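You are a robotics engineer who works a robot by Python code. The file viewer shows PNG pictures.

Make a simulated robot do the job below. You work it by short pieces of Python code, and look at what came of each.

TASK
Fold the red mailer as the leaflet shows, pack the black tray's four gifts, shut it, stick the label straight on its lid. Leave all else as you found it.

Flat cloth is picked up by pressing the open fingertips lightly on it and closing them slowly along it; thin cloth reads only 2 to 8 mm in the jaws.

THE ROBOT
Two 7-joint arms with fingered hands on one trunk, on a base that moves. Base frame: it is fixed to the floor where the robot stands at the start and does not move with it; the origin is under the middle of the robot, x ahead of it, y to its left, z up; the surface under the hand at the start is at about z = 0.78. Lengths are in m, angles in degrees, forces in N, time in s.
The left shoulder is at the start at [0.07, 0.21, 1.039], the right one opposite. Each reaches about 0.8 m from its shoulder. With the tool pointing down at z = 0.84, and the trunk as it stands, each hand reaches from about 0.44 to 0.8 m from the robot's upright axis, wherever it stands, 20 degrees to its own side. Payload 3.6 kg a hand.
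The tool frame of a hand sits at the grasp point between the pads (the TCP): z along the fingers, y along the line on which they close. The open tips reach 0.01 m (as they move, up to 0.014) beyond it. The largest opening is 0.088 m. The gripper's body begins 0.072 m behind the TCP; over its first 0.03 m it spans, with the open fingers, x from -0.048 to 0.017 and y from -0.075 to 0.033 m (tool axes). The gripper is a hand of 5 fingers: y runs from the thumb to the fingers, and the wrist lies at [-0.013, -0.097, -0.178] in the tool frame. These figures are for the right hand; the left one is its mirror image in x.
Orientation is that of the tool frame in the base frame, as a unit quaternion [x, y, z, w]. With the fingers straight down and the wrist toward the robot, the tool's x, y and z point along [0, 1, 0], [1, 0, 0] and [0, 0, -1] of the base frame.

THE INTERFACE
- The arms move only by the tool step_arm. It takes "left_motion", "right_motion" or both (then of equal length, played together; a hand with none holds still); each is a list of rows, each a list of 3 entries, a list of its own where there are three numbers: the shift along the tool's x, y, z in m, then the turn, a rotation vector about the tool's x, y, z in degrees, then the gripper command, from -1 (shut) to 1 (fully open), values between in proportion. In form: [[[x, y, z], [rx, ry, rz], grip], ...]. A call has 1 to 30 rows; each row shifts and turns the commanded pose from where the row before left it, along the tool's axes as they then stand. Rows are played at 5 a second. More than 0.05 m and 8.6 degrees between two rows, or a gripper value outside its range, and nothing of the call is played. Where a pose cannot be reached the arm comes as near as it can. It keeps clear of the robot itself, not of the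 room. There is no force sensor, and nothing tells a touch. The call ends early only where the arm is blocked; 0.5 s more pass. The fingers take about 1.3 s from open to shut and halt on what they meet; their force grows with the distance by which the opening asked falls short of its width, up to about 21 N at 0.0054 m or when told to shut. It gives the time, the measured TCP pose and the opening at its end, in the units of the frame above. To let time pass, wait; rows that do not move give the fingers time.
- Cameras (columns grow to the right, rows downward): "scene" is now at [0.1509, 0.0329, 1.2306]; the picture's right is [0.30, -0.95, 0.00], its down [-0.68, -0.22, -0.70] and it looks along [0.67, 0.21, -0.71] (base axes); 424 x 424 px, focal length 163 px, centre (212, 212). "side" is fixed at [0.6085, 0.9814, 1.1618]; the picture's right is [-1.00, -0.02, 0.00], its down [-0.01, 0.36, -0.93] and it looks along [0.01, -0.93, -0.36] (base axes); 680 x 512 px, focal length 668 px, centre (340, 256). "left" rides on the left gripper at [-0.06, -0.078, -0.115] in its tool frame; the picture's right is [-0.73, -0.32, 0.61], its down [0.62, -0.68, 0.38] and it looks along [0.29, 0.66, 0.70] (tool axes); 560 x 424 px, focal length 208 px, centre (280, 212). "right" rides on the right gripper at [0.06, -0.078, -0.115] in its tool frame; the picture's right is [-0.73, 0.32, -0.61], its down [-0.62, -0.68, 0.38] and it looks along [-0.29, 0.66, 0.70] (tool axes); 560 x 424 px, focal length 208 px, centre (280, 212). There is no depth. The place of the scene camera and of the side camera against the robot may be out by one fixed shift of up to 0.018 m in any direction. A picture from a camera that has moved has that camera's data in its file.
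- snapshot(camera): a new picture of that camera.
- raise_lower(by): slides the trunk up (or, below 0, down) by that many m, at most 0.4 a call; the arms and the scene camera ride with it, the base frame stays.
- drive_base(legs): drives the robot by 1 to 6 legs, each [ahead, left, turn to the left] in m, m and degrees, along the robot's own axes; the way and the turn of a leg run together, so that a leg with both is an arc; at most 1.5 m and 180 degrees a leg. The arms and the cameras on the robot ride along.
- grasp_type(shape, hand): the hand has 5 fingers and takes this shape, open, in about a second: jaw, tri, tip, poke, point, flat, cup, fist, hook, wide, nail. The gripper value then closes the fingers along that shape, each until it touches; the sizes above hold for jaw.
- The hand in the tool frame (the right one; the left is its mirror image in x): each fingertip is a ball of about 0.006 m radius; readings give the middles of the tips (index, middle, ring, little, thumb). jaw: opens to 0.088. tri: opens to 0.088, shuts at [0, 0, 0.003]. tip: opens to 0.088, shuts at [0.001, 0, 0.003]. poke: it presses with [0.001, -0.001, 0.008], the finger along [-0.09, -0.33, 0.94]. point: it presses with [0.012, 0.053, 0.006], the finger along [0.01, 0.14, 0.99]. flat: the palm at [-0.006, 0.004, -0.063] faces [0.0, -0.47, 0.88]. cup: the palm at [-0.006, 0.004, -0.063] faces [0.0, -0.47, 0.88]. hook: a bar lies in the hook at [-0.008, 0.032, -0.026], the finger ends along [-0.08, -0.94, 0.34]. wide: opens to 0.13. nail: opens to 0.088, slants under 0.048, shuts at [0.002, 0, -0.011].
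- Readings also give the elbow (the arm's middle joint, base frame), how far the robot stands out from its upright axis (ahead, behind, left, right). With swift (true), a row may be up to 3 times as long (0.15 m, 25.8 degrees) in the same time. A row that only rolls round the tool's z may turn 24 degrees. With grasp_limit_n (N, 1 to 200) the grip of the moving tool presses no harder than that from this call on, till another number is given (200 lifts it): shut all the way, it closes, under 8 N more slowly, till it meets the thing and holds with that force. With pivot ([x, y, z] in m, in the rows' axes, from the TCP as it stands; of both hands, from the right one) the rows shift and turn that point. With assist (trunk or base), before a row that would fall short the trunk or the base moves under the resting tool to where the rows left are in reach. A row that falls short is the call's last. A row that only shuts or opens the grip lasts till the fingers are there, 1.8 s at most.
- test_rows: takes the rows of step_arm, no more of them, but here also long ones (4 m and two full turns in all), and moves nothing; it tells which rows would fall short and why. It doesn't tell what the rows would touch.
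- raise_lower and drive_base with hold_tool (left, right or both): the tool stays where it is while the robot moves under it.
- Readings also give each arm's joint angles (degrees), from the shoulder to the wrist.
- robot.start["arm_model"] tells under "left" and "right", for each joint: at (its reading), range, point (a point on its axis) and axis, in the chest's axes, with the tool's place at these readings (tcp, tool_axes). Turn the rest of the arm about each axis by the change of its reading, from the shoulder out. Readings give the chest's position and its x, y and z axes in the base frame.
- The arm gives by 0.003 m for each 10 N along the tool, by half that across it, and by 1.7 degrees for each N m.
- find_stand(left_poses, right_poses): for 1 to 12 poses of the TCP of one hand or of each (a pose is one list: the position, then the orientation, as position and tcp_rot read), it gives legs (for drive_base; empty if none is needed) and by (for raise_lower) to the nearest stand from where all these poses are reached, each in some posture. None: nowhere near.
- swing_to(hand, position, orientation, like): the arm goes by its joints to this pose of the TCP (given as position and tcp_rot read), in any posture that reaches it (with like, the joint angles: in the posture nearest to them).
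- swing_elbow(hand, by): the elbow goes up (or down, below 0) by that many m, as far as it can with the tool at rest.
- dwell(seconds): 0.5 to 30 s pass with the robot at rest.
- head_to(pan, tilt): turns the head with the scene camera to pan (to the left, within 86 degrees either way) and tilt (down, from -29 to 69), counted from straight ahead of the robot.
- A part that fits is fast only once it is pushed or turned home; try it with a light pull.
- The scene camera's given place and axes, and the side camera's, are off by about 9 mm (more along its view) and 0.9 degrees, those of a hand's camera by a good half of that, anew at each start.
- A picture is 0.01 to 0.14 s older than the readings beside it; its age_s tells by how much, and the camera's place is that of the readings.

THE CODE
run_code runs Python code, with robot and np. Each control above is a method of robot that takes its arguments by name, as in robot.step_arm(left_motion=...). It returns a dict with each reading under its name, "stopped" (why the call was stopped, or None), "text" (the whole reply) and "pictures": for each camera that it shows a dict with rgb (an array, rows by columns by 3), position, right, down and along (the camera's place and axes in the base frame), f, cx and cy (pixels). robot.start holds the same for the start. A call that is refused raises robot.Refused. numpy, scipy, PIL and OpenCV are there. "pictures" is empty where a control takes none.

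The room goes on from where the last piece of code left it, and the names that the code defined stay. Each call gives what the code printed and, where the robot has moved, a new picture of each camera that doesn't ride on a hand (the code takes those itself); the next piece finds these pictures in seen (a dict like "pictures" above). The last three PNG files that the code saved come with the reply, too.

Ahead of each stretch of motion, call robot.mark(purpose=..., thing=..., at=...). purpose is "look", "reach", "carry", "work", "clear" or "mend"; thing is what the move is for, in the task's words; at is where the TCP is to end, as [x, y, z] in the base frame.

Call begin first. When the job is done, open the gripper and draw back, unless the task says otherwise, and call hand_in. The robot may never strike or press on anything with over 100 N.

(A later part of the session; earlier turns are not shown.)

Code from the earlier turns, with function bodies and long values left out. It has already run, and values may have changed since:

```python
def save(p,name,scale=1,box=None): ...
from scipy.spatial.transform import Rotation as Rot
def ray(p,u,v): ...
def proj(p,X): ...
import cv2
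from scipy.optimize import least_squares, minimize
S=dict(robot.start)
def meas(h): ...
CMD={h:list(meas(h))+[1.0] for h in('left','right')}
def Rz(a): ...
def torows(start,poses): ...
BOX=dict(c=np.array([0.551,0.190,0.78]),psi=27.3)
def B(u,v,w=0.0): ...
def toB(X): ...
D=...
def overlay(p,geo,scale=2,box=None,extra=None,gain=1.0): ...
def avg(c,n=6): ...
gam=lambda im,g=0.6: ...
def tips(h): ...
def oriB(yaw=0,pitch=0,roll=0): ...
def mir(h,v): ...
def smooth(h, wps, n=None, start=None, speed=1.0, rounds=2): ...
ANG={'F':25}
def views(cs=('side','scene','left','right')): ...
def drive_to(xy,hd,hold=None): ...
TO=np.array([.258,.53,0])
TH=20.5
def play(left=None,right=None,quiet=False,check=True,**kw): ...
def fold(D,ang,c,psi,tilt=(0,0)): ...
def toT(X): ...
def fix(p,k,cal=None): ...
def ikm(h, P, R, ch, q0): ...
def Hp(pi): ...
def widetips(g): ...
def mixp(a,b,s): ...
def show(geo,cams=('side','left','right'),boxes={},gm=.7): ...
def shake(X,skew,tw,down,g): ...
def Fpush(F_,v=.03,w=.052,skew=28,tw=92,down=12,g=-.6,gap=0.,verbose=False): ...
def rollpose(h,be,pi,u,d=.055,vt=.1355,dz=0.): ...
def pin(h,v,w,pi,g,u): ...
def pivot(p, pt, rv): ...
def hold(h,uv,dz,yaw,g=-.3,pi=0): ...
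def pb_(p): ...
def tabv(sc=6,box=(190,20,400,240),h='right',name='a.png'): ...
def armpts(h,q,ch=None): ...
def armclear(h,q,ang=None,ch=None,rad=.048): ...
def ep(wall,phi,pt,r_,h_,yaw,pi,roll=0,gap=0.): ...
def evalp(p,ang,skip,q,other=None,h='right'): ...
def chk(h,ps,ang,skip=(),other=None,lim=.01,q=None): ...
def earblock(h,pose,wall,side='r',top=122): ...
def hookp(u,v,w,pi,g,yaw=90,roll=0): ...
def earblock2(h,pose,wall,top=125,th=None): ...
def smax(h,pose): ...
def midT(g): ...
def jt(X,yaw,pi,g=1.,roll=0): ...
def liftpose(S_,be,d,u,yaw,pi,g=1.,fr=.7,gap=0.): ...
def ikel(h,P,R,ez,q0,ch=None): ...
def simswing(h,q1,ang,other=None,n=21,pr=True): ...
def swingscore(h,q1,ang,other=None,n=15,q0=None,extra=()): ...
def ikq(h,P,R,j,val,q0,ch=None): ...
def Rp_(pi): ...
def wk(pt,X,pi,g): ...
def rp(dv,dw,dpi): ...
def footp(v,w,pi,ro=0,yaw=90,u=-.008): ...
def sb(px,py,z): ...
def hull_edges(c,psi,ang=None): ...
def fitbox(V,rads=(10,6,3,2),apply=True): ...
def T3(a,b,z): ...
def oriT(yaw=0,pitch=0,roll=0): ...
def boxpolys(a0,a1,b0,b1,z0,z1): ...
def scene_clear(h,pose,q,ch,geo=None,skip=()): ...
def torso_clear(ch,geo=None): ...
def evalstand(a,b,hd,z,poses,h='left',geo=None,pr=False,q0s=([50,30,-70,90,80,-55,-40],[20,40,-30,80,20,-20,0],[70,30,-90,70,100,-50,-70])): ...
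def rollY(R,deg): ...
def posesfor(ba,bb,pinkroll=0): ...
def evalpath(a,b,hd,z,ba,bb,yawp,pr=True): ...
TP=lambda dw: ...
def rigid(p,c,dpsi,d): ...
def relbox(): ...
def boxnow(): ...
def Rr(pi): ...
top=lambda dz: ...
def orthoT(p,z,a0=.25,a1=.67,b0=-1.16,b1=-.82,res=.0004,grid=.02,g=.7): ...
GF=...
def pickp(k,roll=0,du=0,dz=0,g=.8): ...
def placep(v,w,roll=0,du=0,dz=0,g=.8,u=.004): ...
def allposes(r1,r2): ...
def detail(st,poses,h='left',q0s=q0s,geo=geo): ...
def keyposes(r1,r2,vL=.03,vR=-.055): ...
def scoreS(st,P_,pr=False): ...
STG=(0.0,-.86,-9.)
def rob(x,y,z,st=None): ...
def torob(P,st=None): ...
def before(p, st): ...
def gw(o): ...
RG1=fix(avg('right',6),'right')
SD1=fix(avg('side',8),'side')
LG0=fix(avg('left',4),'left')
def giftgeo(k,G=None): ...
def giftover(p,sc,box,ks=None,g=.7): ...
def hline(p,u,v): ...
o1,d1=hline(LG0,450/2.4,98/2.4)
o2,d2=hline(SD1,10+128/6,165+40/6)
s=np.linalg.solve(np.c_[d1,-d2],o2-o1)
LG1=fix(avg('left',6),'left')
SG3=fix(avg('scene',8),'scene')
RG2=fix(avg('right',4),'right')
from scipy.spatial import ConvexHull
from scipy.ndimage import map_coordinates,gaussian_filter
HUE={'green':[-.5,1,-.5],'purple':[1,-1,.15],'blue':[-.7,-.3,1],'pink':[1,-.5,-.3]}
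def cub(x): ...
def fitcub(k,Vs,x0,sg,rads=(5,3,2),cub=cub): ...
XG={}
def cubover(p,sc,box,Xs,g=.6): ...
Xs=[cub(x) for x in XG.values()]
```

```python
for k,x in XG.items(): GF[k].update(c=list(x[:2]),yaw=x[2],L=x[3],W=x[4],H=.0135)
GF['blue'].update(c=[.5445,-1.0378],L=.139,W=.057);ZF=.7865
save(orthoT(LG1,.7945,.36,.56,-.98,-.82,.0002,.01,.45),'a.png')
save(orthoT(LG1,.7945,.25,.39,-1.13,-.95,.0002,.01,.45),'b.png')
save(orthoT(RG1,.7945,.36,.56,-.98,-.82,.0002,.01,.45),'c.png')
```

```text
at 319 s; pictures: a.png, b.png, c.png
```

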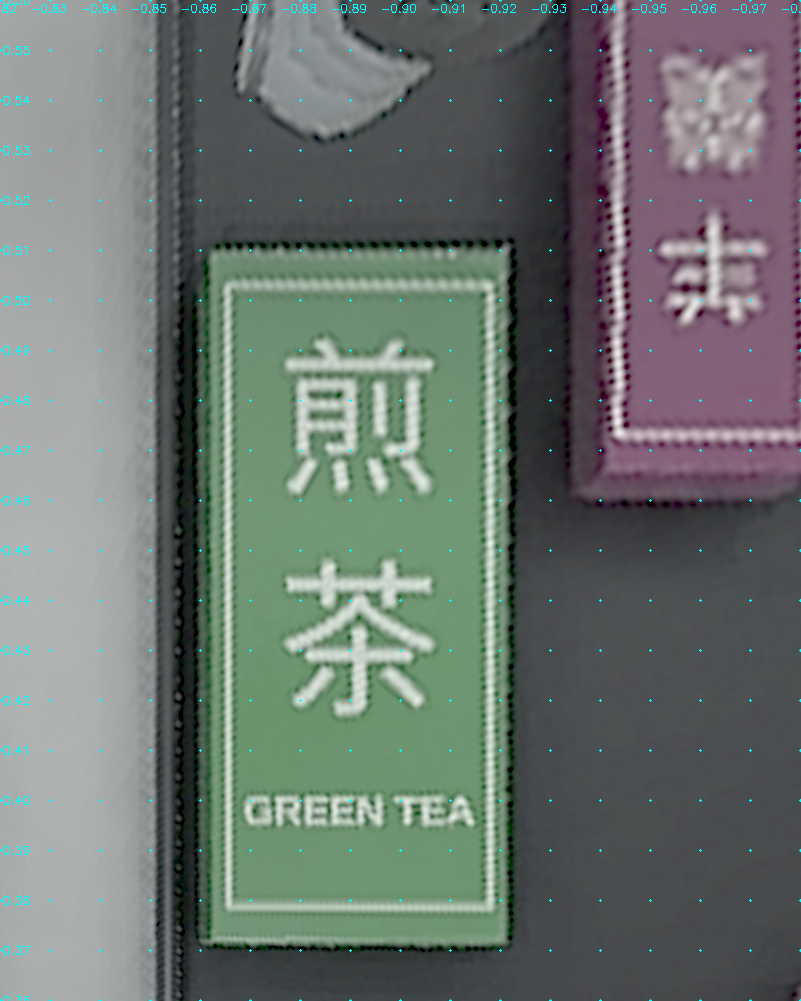

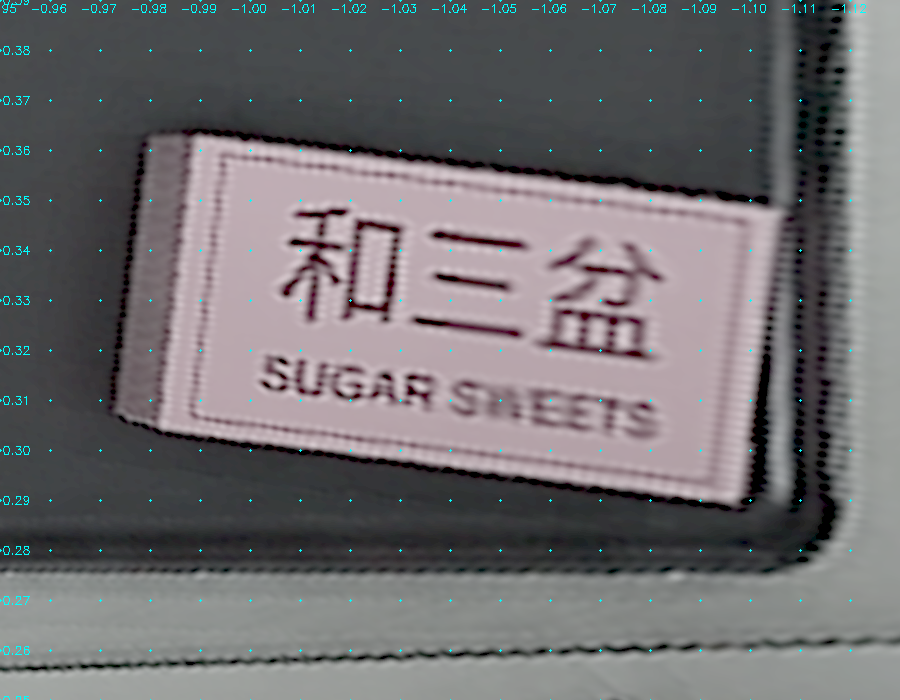

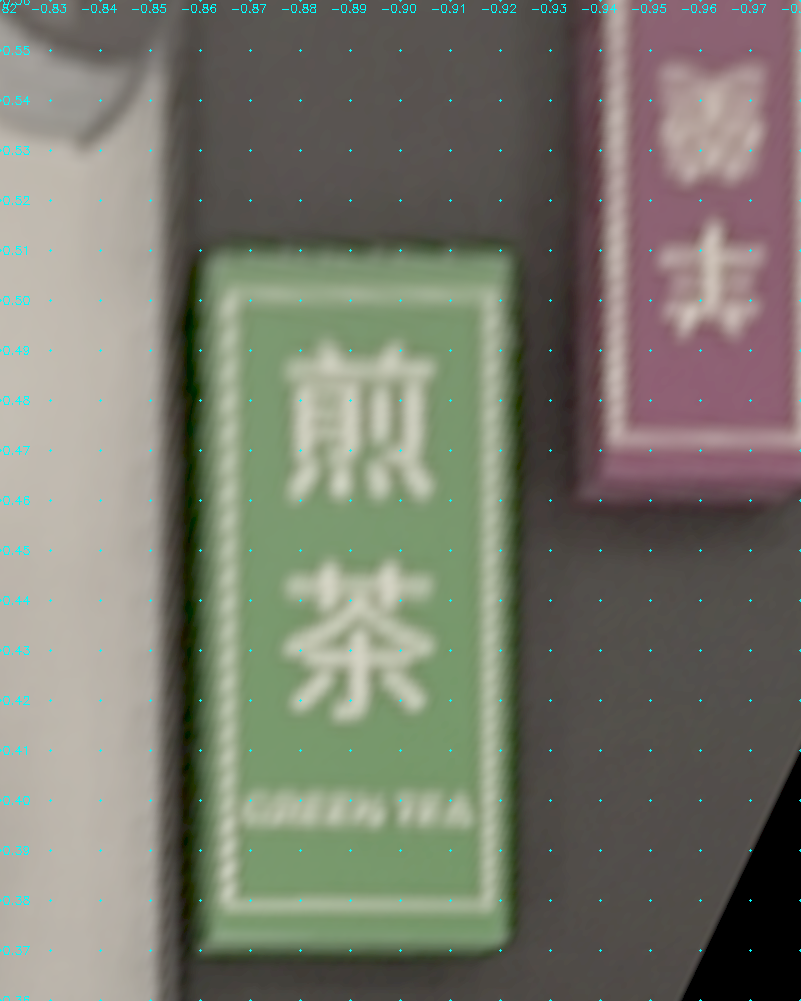

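```python
def profile(p,z,a0,a1,bs):
    P=np.array([[T3(a,b,z) for b in bs] for a in np.linspace(a0,a1,25)]);uv=proj(p,P)
    return map_coordinates(p['rgb'].astype(float).mean(2),[uv[...,1]-.5,uv[...,0]-.5],order=1).mean(0)
bs=np.arange(-.838,-.872,-.001)
np.set_printoptions(linewidth=220,suppress=True)
print((bs*1000+800).round().astype(int))
for n,p in (('LG1',LG1),('RG1',RG1),('RG2',RG2),('SG3',SG3),('SD1',SD1)):
    for a0,a1 in ((.30,.35),(.56,.61)):
        print(n,a0,toT(p['position']),round(p['position'][2],3));print(profile(p,.7945,a0,a1,bs).round().astype(int))
```

```text
[-38 -39 -40 -41 -42 -43 -44 -45 -46 -47 -48 -49 -50 -51 -52 -53 -54 -55 -56 -57 -58 -59 -60 -61 -62 -63 -64 -65 -66 -67 -68 -69 -70 -71 -72]
LG1 0.3 [ 0.365 -0.82 ] 1.033
[72 72 76 74 77 74 76 75 75 72 71 64 66 49 13 45 67 10  9  6 13 22 23 24 24 24 24 24 24 24 24 24 23 23 23]
LG1 0.56 [ 0.365 -0.82 ] 1.033
[97 94 91 90 88 87 86 82 79 74 71 68 69 48 22 22 23 29 14 14 15 18 21 21 21 21 21 21 21 22 22 22 23 27 28]
RG1 0.3 [ 0.328 -0.797] 1.19
[112 111 109 107 106 105 103 101  99  96  93  91  83  60  41  39  35  21   9   7  11  14  16  16  16  16  16  16  17  17  17  18  17  17  17]
RG1 0.56 [ 0.328 -0.797] 1.19
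[38 38 38 38 38 38 38 37 37 36 36 35 35 35 34 33 33 32 31 30 29 29 28 28 28 27 27 27 26 26 26 25 25 25 25]
RG2 0.3 [ 0.357 -1.182] 1.189
[107 107 107 107 107 107 106 106 105 105 105 105 104 102  97  85  68  49  31  16   6   2   1   2   7  17  29  39  43  40  34  29  26  25  25]
RG2 0.56 [ 0.357 -1.182] 1.189
[103 103 103 102 102 101 101 101 101 101 101 101 100  99  95  89  78  65  51  37  24  15   9   7   7   8  10  13  15  17  18  20  20  21  21]
SG3 0.3 [ 0.134 -0.854] 1.465
[103 103 102 100  99  99 100 101 104 107 110 110 105  90  66  41  19   8   4   5   7  10  14  17  18  18  18  18  18  18  18  19  19  19  18]
SG3 0.56 [ 0.134 -0.854] 1.465
[55 57 58 57 55 53 52 51 49 47 45 43 42 42 42 41 41 41 40 40 40 40 39 39 39 38 38 38 38 39 39 40 40 40 40]
SD1 0.3 [0.478 0.309] 1.162
[29 29 29 29 29 29 29 30 30 31 33 35 37 40 42 45 47 50 52 54 56 58 59 59 58 57 56 55 53 53 52 51 51 51 51]
SD1 0.56 [0.478 0.309] 1.162
[17 17 17 18 18 18 19 20 21 22 23 24 25 26 27 28 29 29 29 29 28 28 28 27 27 26 26 26 25 25 25 24 24 24 23]
at 319 s; pictures: none, as the robot has not moved
```

```python
def tipz(R,g,i=4): return (R@mir('left',widetips(g)[i]))[2]
def pickp(k,roll=3,du=0,db=0,zt=.7942,o=None):
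    # zt: height of the thumb tip's middle; db: shift toward the fingers
    G=GF[k];R=rollY(oriT(G['yaw']-90,0),roll);g=gw(o or G['W']+.009)
    return (T3(G['c'][0],G['c'][1],zt+.0035*np.cos(np.radians(roll)))+Rz(TH+G['yaw'])@[du,-db,0],R,g)
def placep(v,w,roll=3,du=0,g=-1,u=.004,zt=.7942):
    return (B(u+du,v,w+zt-ZF+.0035*np.cos(np.radians(roll))),rollY(oriB(-90,0),roll),g)
def up(p,dz,g=None): return (p[0]+[0,0,dz],p[1],p[2] if g is None else g)
def carry(pk,pl,amid=.50,zc=.893,roll=3,speed=1.0):
    m1=(T3(amid,-.84,zc+.004),rollY(oriT(-86,0),roll),-1)
    return smooth('left',[up(pk,.045,-1),m1,(np.r_[pl[0][:2],zc],pl[1],-1),up(pl,.045)],start=(pk[0],pk[1],-1),speed=speed)
a1=pickp('green',du=-.009,zt=.7995);a2=pickp('green',du=-.009,db=.009)
appr=smooth('left',[up(a1,.03),a1],speed=.9)+[mixp(a1,a2,.5) if False else ((a1[0]+a2[0])/2+[0,0,.0008],a1[1],a1[2]),a2]
pl=placep(.035,0,du=-.009)
cr=carry(a2,pl)
q=chk('left',appr+cr+[pl],ANG,lim=.012);print(q.round(),len(appr),len(cr))
geo=fold(D,ANG,BOX['c'],BOX['psi'])[0]
q=np.array(S['left_joint angles'])
for p in appr+cr+[pl]:
    q,e=ikm('left',p[0],p[1],None,q);print(toT(p[0]),p[0][2].round(3),q.round(),round(e,1),{k:np.round(v,3).tolist() for k,v in scene_clear('left',p,q,None,geo,skip=('table',)).items() if min(v)<.04})
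print(robot.test_rows(left_motion=torows(CMD['left'],appr+cr+[pl]))['text'])
```

```text
l 5 [-0.147 -0.402  0.014] [ 46.  34. -83.  92.  66. -39. -28.] 0.0 ['table~it 10']
  l 21 [-0.005  0.035  0.011] [  43.   62.  -78.   46.  140.  -61. -118.] 0.0 ['base~it 1', 'table~it 6', 'ARM~Sl 27', 'ARM~Rl 24', 'ARM~Il 24']
[  43.   62.  -78.   46.  140.  -61. -118.] 6 15
[ 0.438 -0.892] 0.902 [ 53.  41. -79. 110.  62. -49. -17.] 0.0 {}
[ 0.434 -0.891] 0.869 [ 51.  39. -81. 105.  64. -46. -21.] 0.0 {}
[ 0.431 -0.891] 0.836 [ 48.  38. -82. 100.  66. -42. -24.] 0.0 {}
[ 0.43  -0.891] 0.803 [ 46.  36. -83.  94.  67. -39. -28.] 0.0 {'block': [0.049, 0.038]}
[ 0.43  -0.895] 0.801 [ 46.  35. -83.  94.  67. -39. -28.] 0.0 {'block': [0.048, 0.038]}
[ 0.43 -0.9 ] 0.798 [ 46.  34. -83.  92.  66. -39. -28.] 0.0 {'block': [0.047, 0.037]}
[ 0.432 -0.898] 0.835 [ 49.  36. -82.  99.  66. -43. -24.] 0.0 {}
[ 0.453 -0.88 ] 0.861 [ 51.  39. -80. 100.  71. -45. -26.] 0.0 {}
[ 0.478 -0.859] 0.88 [ 53.  42. -78.  99.  77. -46. -30.] 0.0 {}
[ 0.49  -0.825] 0.889 [ 53.  47. -76.  99.  81. -47. -35.] 0.0 {}
[ 0.496 -0.787] 0.893 [ 53.  52. -75.  99.  86. -47. -40.] 0.0 {}
[ 0.499 -0.749] 0.895 [ 51.  57. -73.  99.  91. -47. -46.] 0.0 {}
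[ 0.501 -0.712] 0.896 [ 50.  61. -71.  99.  96. -47. -53.] 0.0 {}
[ 0.501 -0.674] 0.895 [ 48.  65. -70.  97. 102. -48. -60.] 0.0 {}
[ 0.501 -0.636] 0.895 [ 46.  69. -68.  95. 108. -49. -68.] 0.0 {'box': [0.032, 0.079]}
[ 0.501 -0.598] 0.895 [ 44.  72. -67.  91. 113. -50. -75.] 0.0 {'box': [0.025, 0.073]}
[ 0.501 -0.56 ] 0.894 [ 43.  74. -66.  87. 118. -53. -82.] 0.0 {'box': [0.039, 0.068]}
[ 0.502 -0.522] 0.892 [ 41.  75. -65.  81. 123. -56. -89.] 0.0 {}
[ 0.502 -0.484] 0.888 [ 53.  76. -80.  74. 132. -57. -99.] 0.0 {}
[ 0.502 -0.449] 0.876 [  59.   75.  -91.   65.  140.  -59. -108.] 0.0 {}
[ 0.502 -0.446] 0.84 [  50.   70.  -83.   58.  140.  -60. -112.] 0.0 {}
[ 0.502 -0.446] 0.795 [  43.   62.  -78.   46.  140.  -61. -118.] 0.0 {'box': [0.001, 0.022]}
every row is in reach
left fingertips at the last pose, as now bent (base frame): [[0.902, 0.246, 0.79], [0.915, 0.254, 0.792], [0.926, 0.26, 0.795], [0.937, 0.266, 0.81], [0.861, 0.328, 0.791]]
at 319 s; pictures: scene, side
```

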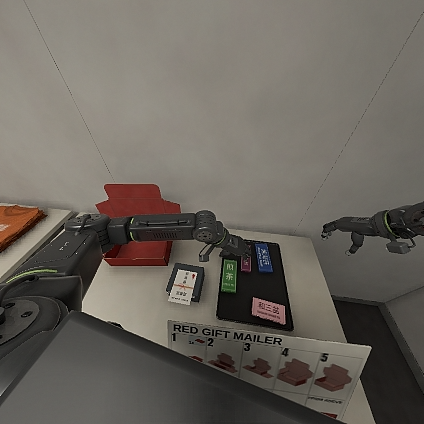

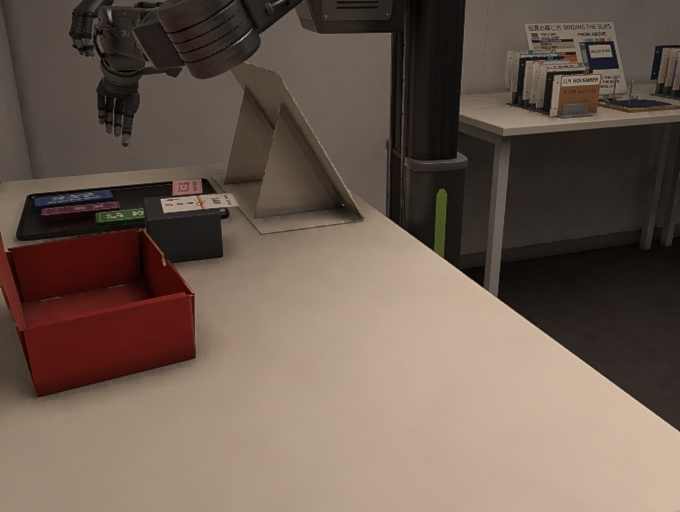

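```python
robot.mark(purpose='reach',thing='green gift',at=a2[0].tolist())
play(appr)
def tipsT(h='left'): 
    X=tips(h);return np.c_[[((x-TO)@Rz(TH))[:2] for x in X],X[:,2]].round(4)
print(tipsT())
def gl(box=(150,60,560,400),sc=3,name='a.png'):
    p=fix(avg('left',3),'left');save(cubover(p,sc,box,[np.r_[giftgeo(k)] for k in GF]),name);return p
p=gl()
save(giftover(fix(avg('side',4),'side'),6,(10,130,240,255)),'b.png')
```

```text
left pos [ 0.9766 -0.1635  0.8002] err mm [ 0.7 -1.4  2.5] deg [ 0.3 -0.1 -0. ] open 0.0664 q [ 46.  34. -82.  94.  65. -40. -27.]
[[ 0.4258 -0.9408  0.7975]
 [ 0.4397 -0.94    0.7975]
 [ 0.4531 -0.9408  0.8011]
 [ 0.4655 -0.9421  0.8143]
 [ 0.4315 -0.86    0.7984]]
at 321 s; pictures: scene, side, a.png, b.png
```

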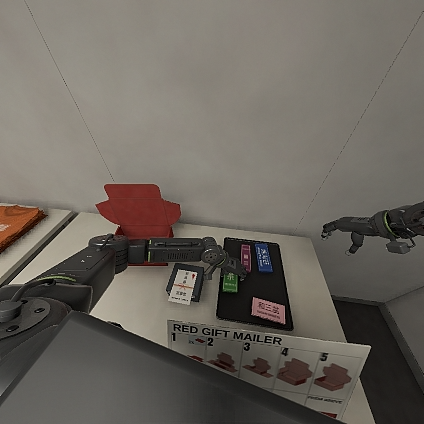

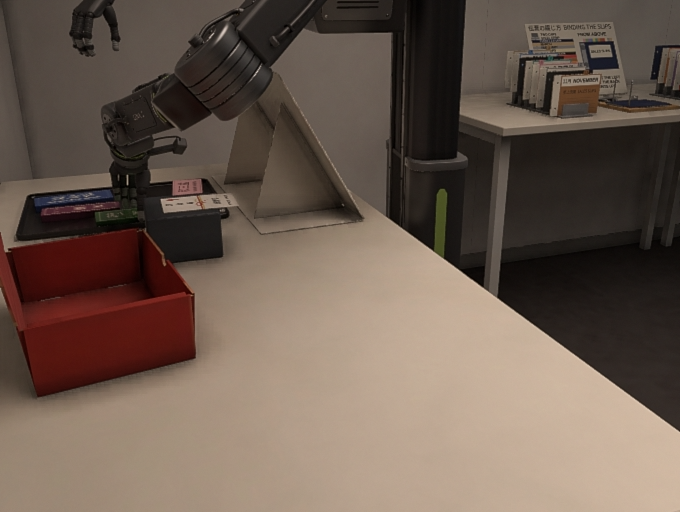

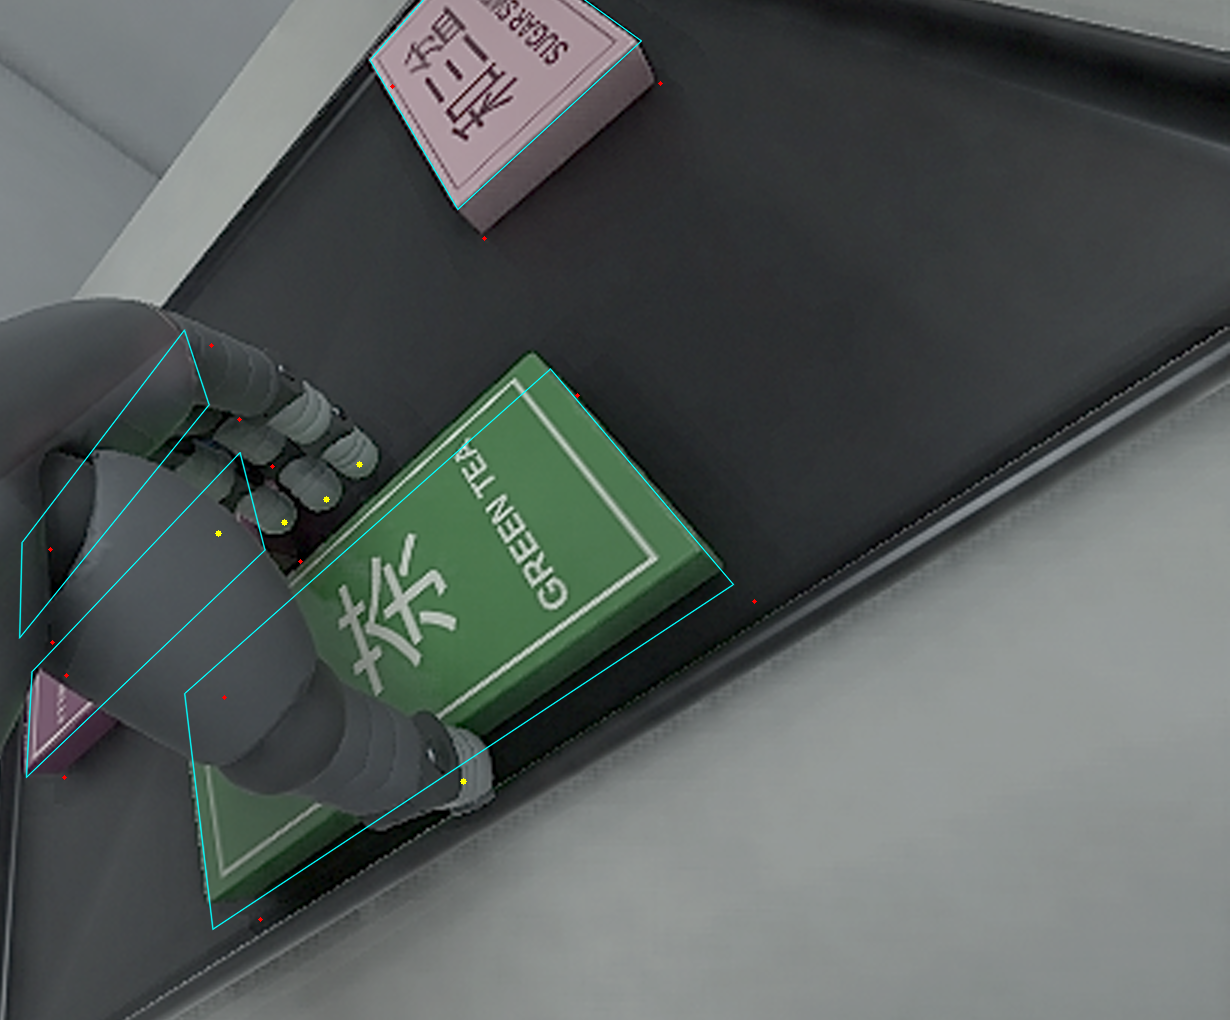

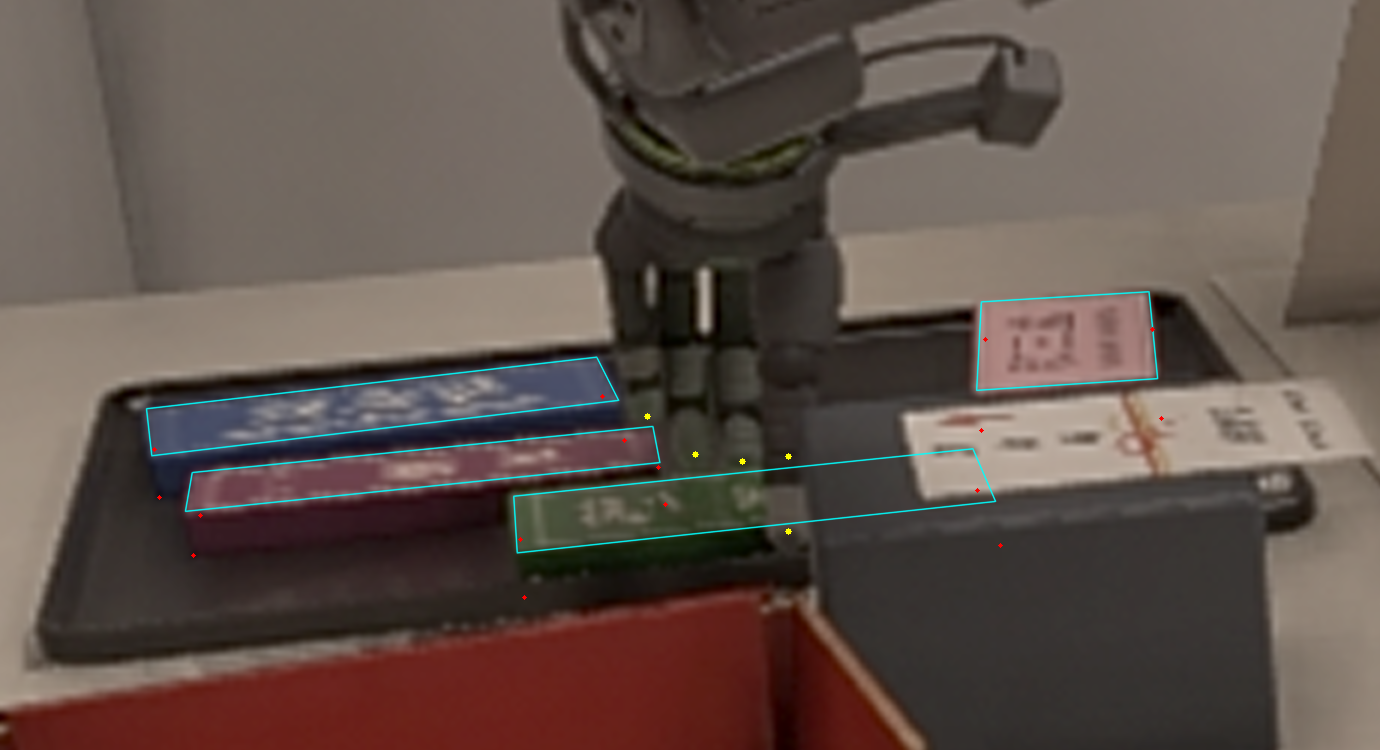

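```python
a3=pickp('green',du=-.009,db=.0128,zt=.7945)
play([a3]);print(tipsT())
if meas('left')[0][2]-a3[0][2]<.0018:
    play([(a3[0],a3[1],-1)],grasp_limit_n=12);print(tipsT())
p=gl()
```

```text
left pos [ 0.977  -0.1668  0.7994] err mm [-0.2 -1.1  1.4] deg [ 0.4 -0.1 -0.1] open 0.0681 q [ 46.  33. -82.  93.  64. -40. -26.]
[[ 0.4249 -0.944   0.7966]
 [ 0.4388 -0.9433  0.7966]
 [ 0.4523 -0.9441  0.8002]
 [ 0.4646 -0.9454  0.8134]
 [ 0.4295 -0.8612  0.7975]]
left pos [ 0.9774 -0.1668  0.799 ] err mm [ 0.2 -1.1  1. ] deg [-0.1 -0.  -0. ] open 0.0537 q [ 45.  33. -82.  93.  65. -39. -27.]
[[ 0.4244 -0.931   0.7969]
 [ 0.4386 -0.9305  0.7961]
 [ 0.454  -0.9283  0.8003]
 [ 0.4652 -0.9268  0.8109]
 [ 0.428  -0.8644  0.7955]]
at 324 s; pictures: scene, side, a.png
```

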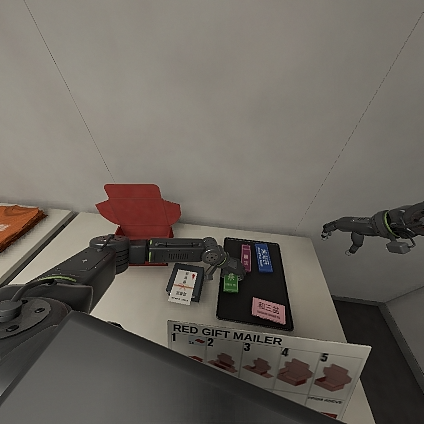

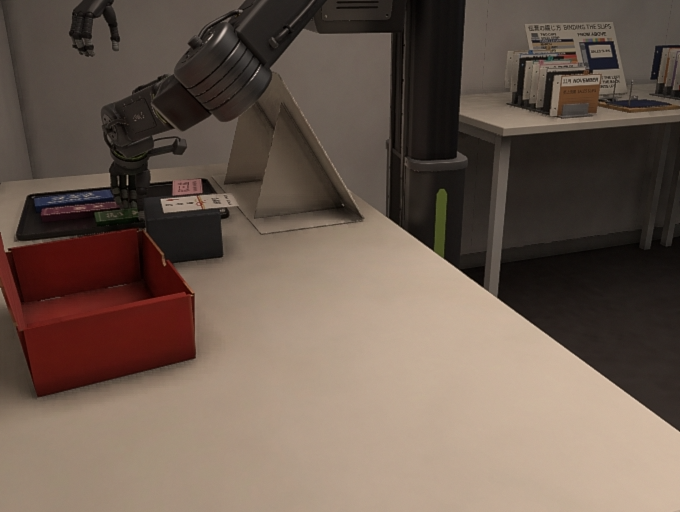

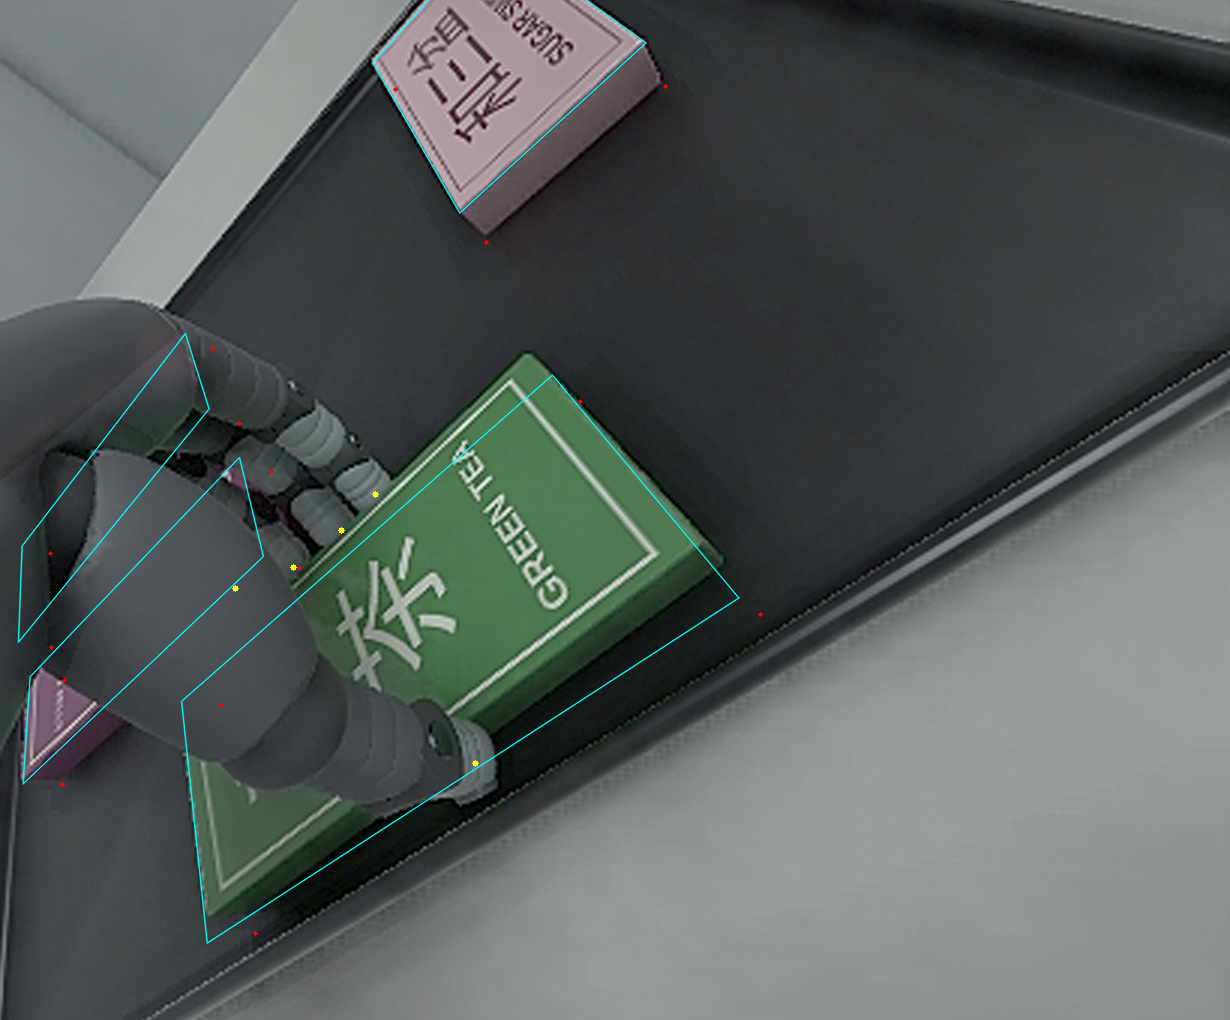

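```python
def carry(pl,amid=.50,zc=.893,roll=3,speed=1.0,dz=.075,mids=None):
    pk=tuple(CMD['left']);m1=(T3(amid,-.84,zc+.004),rollY(oriT(-86,0),roll),-1)
    return smooth('left',[up(pk,.05,-1)]+(mids or [m1])+[(np.r_[pl[0][:2],zc],pl[1],-1),up(pl,dz)],speed=speed)
def held(k,Vs,x0=None):
    # the held gift's outline in the tool frame (centre, rotation vector)
    P,R=meas('left');G=GF[k];c=np.array([[1,1],[1,-1],[-1,-1],[-1,1]])*[G['L']/2,G['W']/2]
    X0=np.r_[np.c_[c,np.full(4,-G['H']/2)],np.c_[c,np.full(4,G['H']/2)]]
    f=lambda x:(X0@Rot.from_rotvec(np.radians(x[3:6])).as_matrix().T+x[:3])@R.T+P
    x=fitcub(k,Vs,x0,[.006,.006,.003,3,4,4],cub=f);return x,f(x)
pl=placep(.028,0,du=-.009)
robot.mark(purpose='carry',thing='green gift',at=pl[0].tolist())
play(carry(pl))
V=views(('left','side','scene'));x,X=held('green',V,[.009,-.007,.0055,0,-3,0]);print(toB(X).round(4))
geo=fold(D,ANG,BOX['c'],BOX['psi'])[0]
def show(p,X,sc,box,name):
    g={k:geo[k] for k in('base','F','K','Il','Ir','Sl','Sr','lid')};g['x']=(X[:4],0,0);q=dict(p);q['rgb']=gam(p['rgb'],.65);save(overlay(q,g,sc,box,extra=X[4:]),name)
show(V[0],X,2.4,None,'a.png');show(V[1],X,4,(0,130,300,420),'b.png')
```

```text
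left pos [0.8879 0.282  0.8679] err mm [ 0.2  0.2 -1.8] deg [-0.1  0.1 -0.1] open 0.0532 q [  38.   73.  -62.   66.  128.  -63. -103.]
green [ 0.0095 -0.0075  0.0082  0.9216 -9.4616 -2.4823] [44, 33, 10] res 0.09
[[ 0.074   0.0098  0.0752]
 [ 0.0716  0.0669  0.0761]
 [-0.0622  0.0611  0.0917]
 [-0.0598  0.004   0.0907]
 [ 0.0724  0.0099  0.0618]
 [ 0.0701  0.067   0.0627]
 [-0.0638  0.0613  0.0782]
 [-0.0614  0.0042  0.0773]]
at 328 s; pictures: scene, side, a.png, b.png
```

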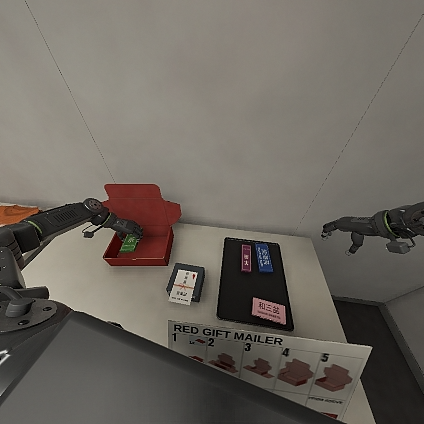

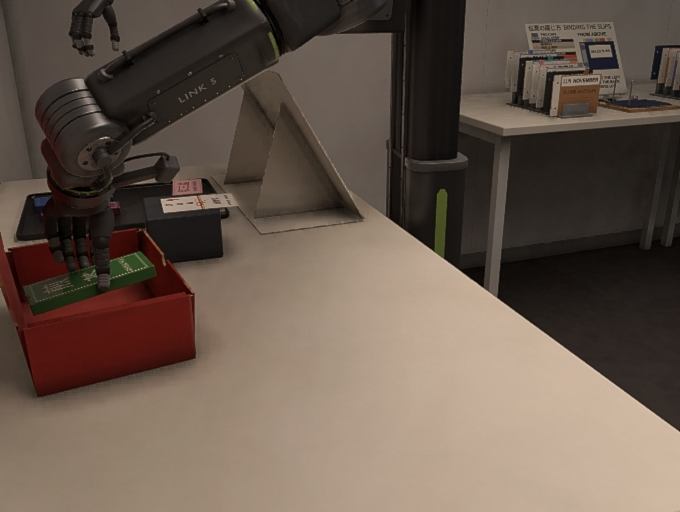

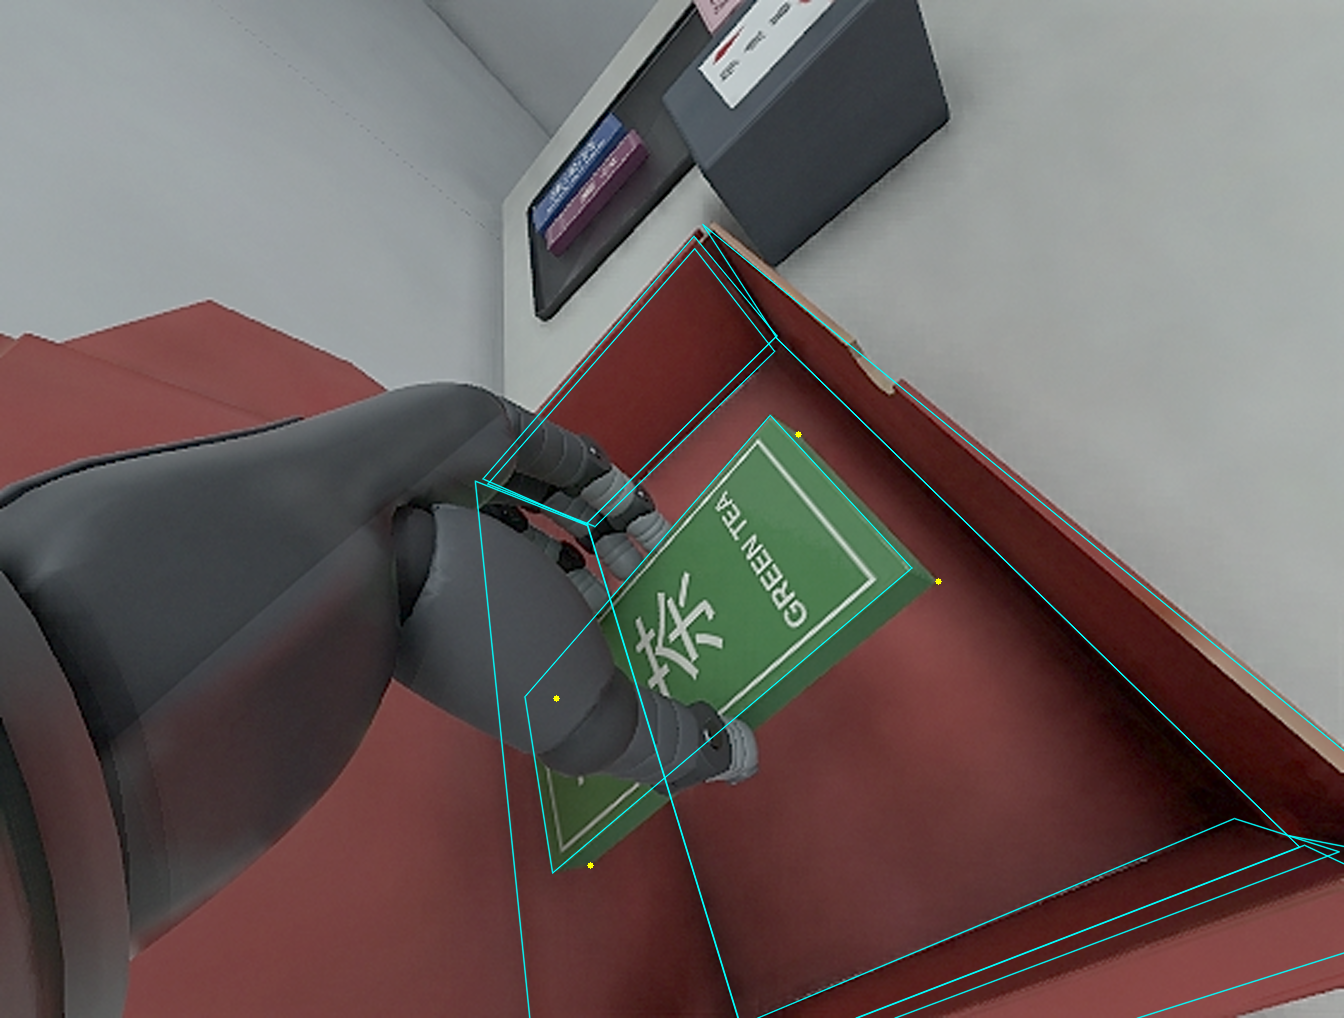

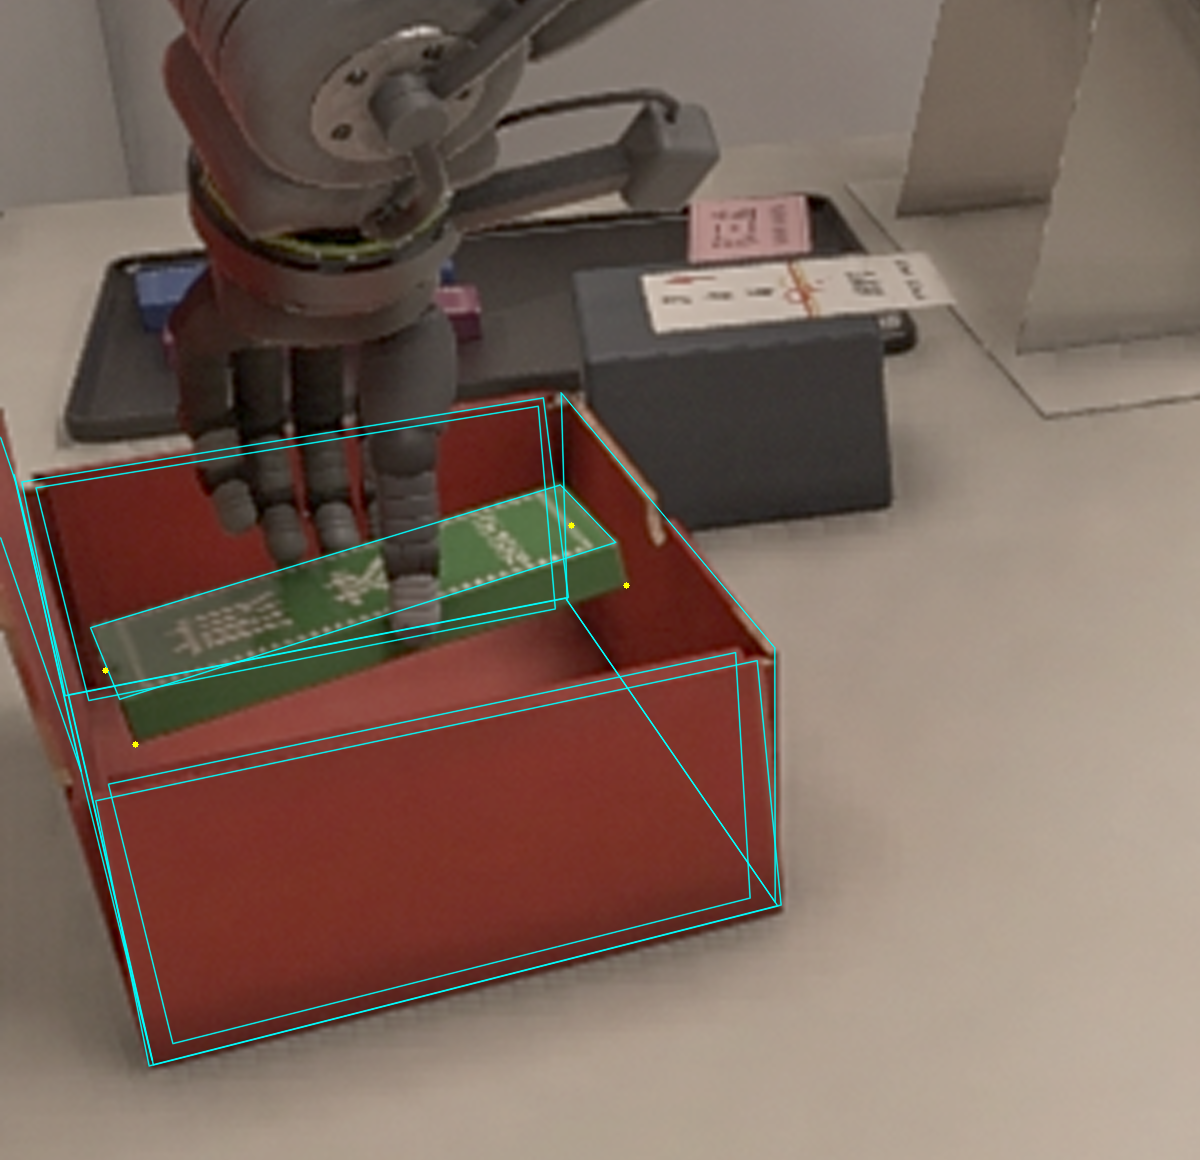

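```python
def setpose(k,x,u,v,w):
    Rg=Rot.from_rotvec(np.radians(x[3:6])).as_matrix();R=oriB(-90,0)@Rg.T
    return (B(u,v,w+GF[k]['H']/2)-R@x[:3],R,-1)
pl=setpose('green',x,.003,.035,.0006)
ps=smooth('left',[up(pl,.03),up(pl,.006)],speed=.8)+[pl]
chk('left',ps,ANG,lim=.008)
play(ps)
print(toB(tips('left')).round(4))
V=views(('left',));x2,X=held('green',V,x);print(toB(X).round(4))
show(V[0],X,2.4,None,'a.png')
```

```text
l 3 [-0.008  0.028  0.014] [  36.   67.  -70.   56.  139.  -55. -122.] 0.0 ['base~it 4', 'ARM~Rl 27', 'ARM~Il 27']
left pos [0.8854 0.2797 0.7989] err mm [ 0.3 -0.7  1.5] deg [ 0.1 -0.2  0. ] open 0.0535 q [  32.   67.  -63.   57.  136.  -56. -120.]
[[-0.0144  0.0011  0.013 ]
 [-0.0002  0.001   0.0138]
 [ 0.0151  0.0049  0.0198]
 [ 0.0247  0.0038  0.0316]
 [-0.0061  0.0667  0.0119]]
green [ 0.0068 -0.0058  0.0079  1.08   -9.3355 -2.2016] [43] res 0.07
[[ 0.0674  0.0038  0.0158]
 [ 0.0677  0.061   0.016 ]
 [-0.0672  0.0615  0.0151]
 [-0.0674  0.0044  0.0149]
 [ 0.0675  0.0038  0.0023]
 [ 0.0677  0.061   0.0025]
 [-0.0671  0.0616  0.0016]
 [-0.0673  0.0044  0.0014]]
at 329 s; pictures: scene, side, a.png
```

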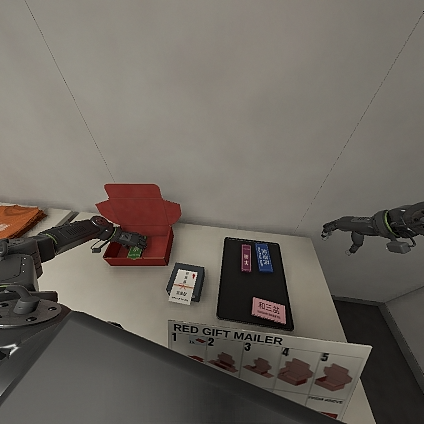

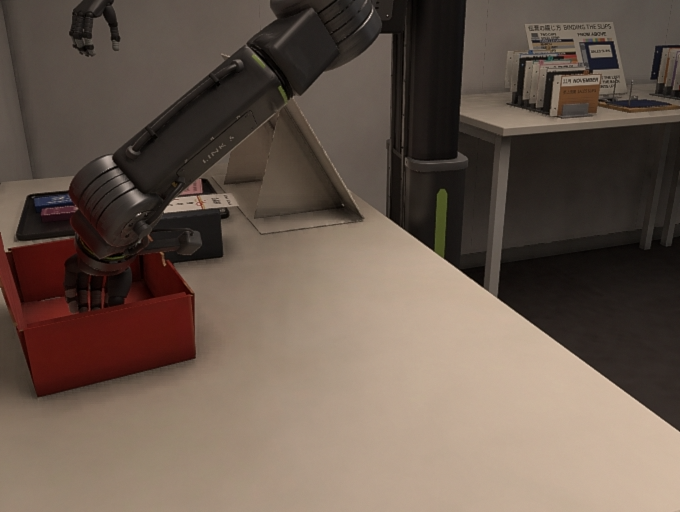

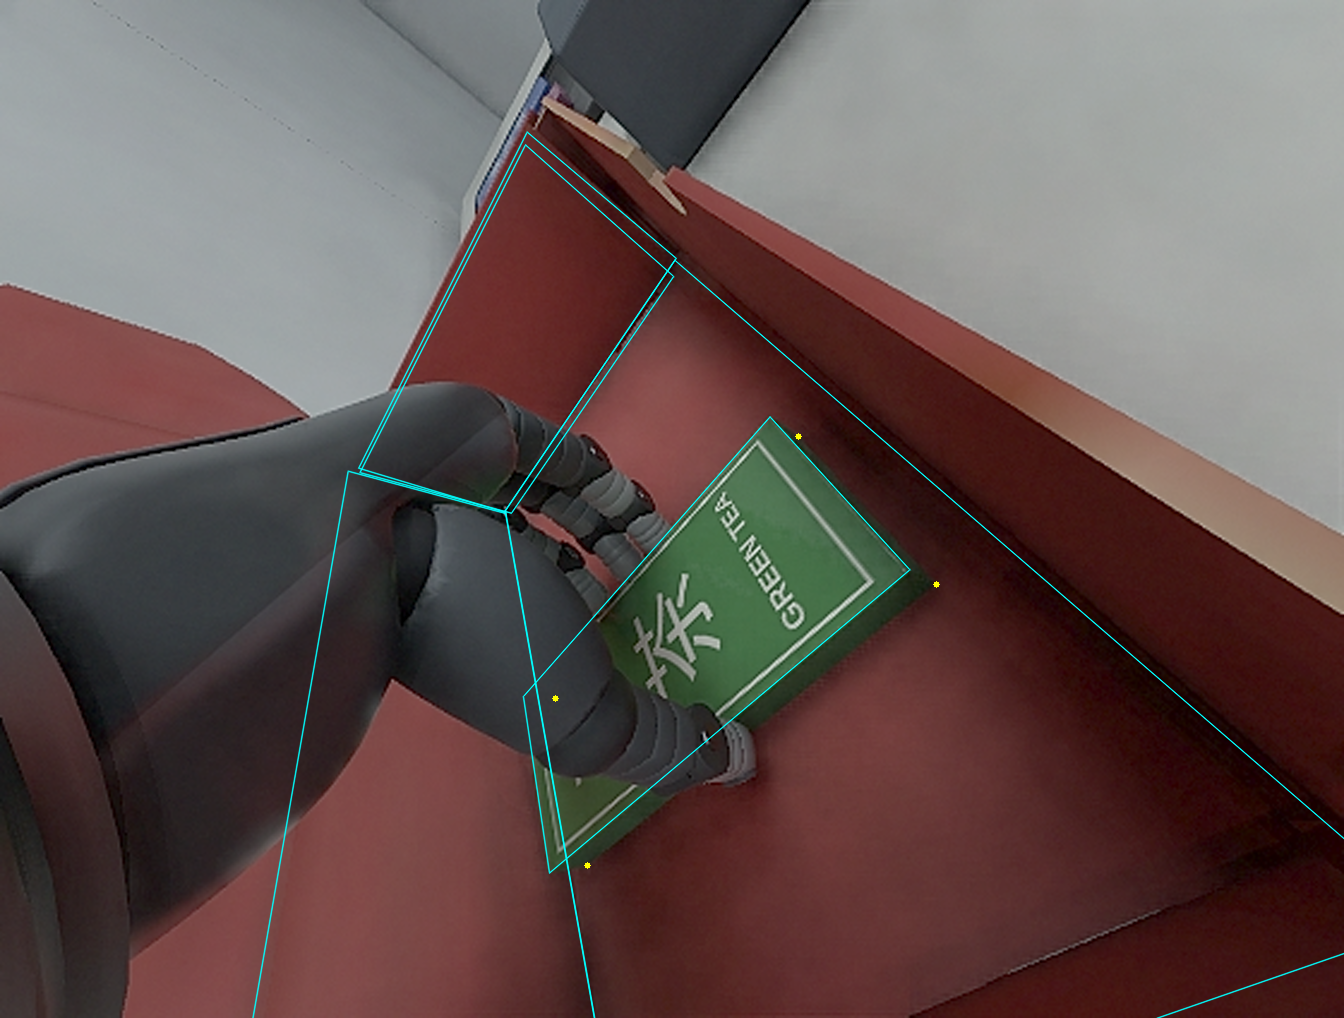

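```python
def release(o,dz=-.001):
    P,R,_=CMD['left'];return [(np.array(P)+[0,0,dz],R,-1),(np.array(P)+[0,0,dz],R,gw(o))]
def goto(pk,st,zc=.893,mids=None,h=.07):
    return smooth('left',[(np.r_[st[0][:2],zc],rollY(oriB(-90,0),3),st[2])]+(mids or [(T3(.50,-.80,zc+.004),rollY(oriT(-86,0),3),pk[2])])+[up(pk,h),up(pk,.012)],start=st)+[up(pk,.004),pk]
rel=release(.072)
robot.mark(purpose='clear',thing='green gift',at=rel[-1][0].tolist());play(rel,quiet=True)
pk=pickp('purple',du=-.003,zt=.7932,o=.060)
ps=goto(pk,tuple(CMD['left']))
chk('left',ps,ANG,lim=.008,skip=('table',))
robot.mark(purpose='reach',thing='purple gift',at=pk[0].tolist())
play(ps);print(tipsT())
p=gl()
```

```text
left pos [ 1.09   -0.1838  0.7977] err mm [1.3 0.1 1. ] deg [-0.1 -0.2 -0.1] open 0.059 q [ 52.  15. -78.  60.  83. -43. -50.]
[[ 0.5245 -0.9957  0.7944]
 [ 0.5384 -0.9958  0.7947]
 [ 0.5523 -0.9972  0.7992]
 [ 0.5654 -0.9982  0.811 ]
 [ 0.529  -0.9228  0.7962]]
at 335 s; pictures: scene, side, a.png
```

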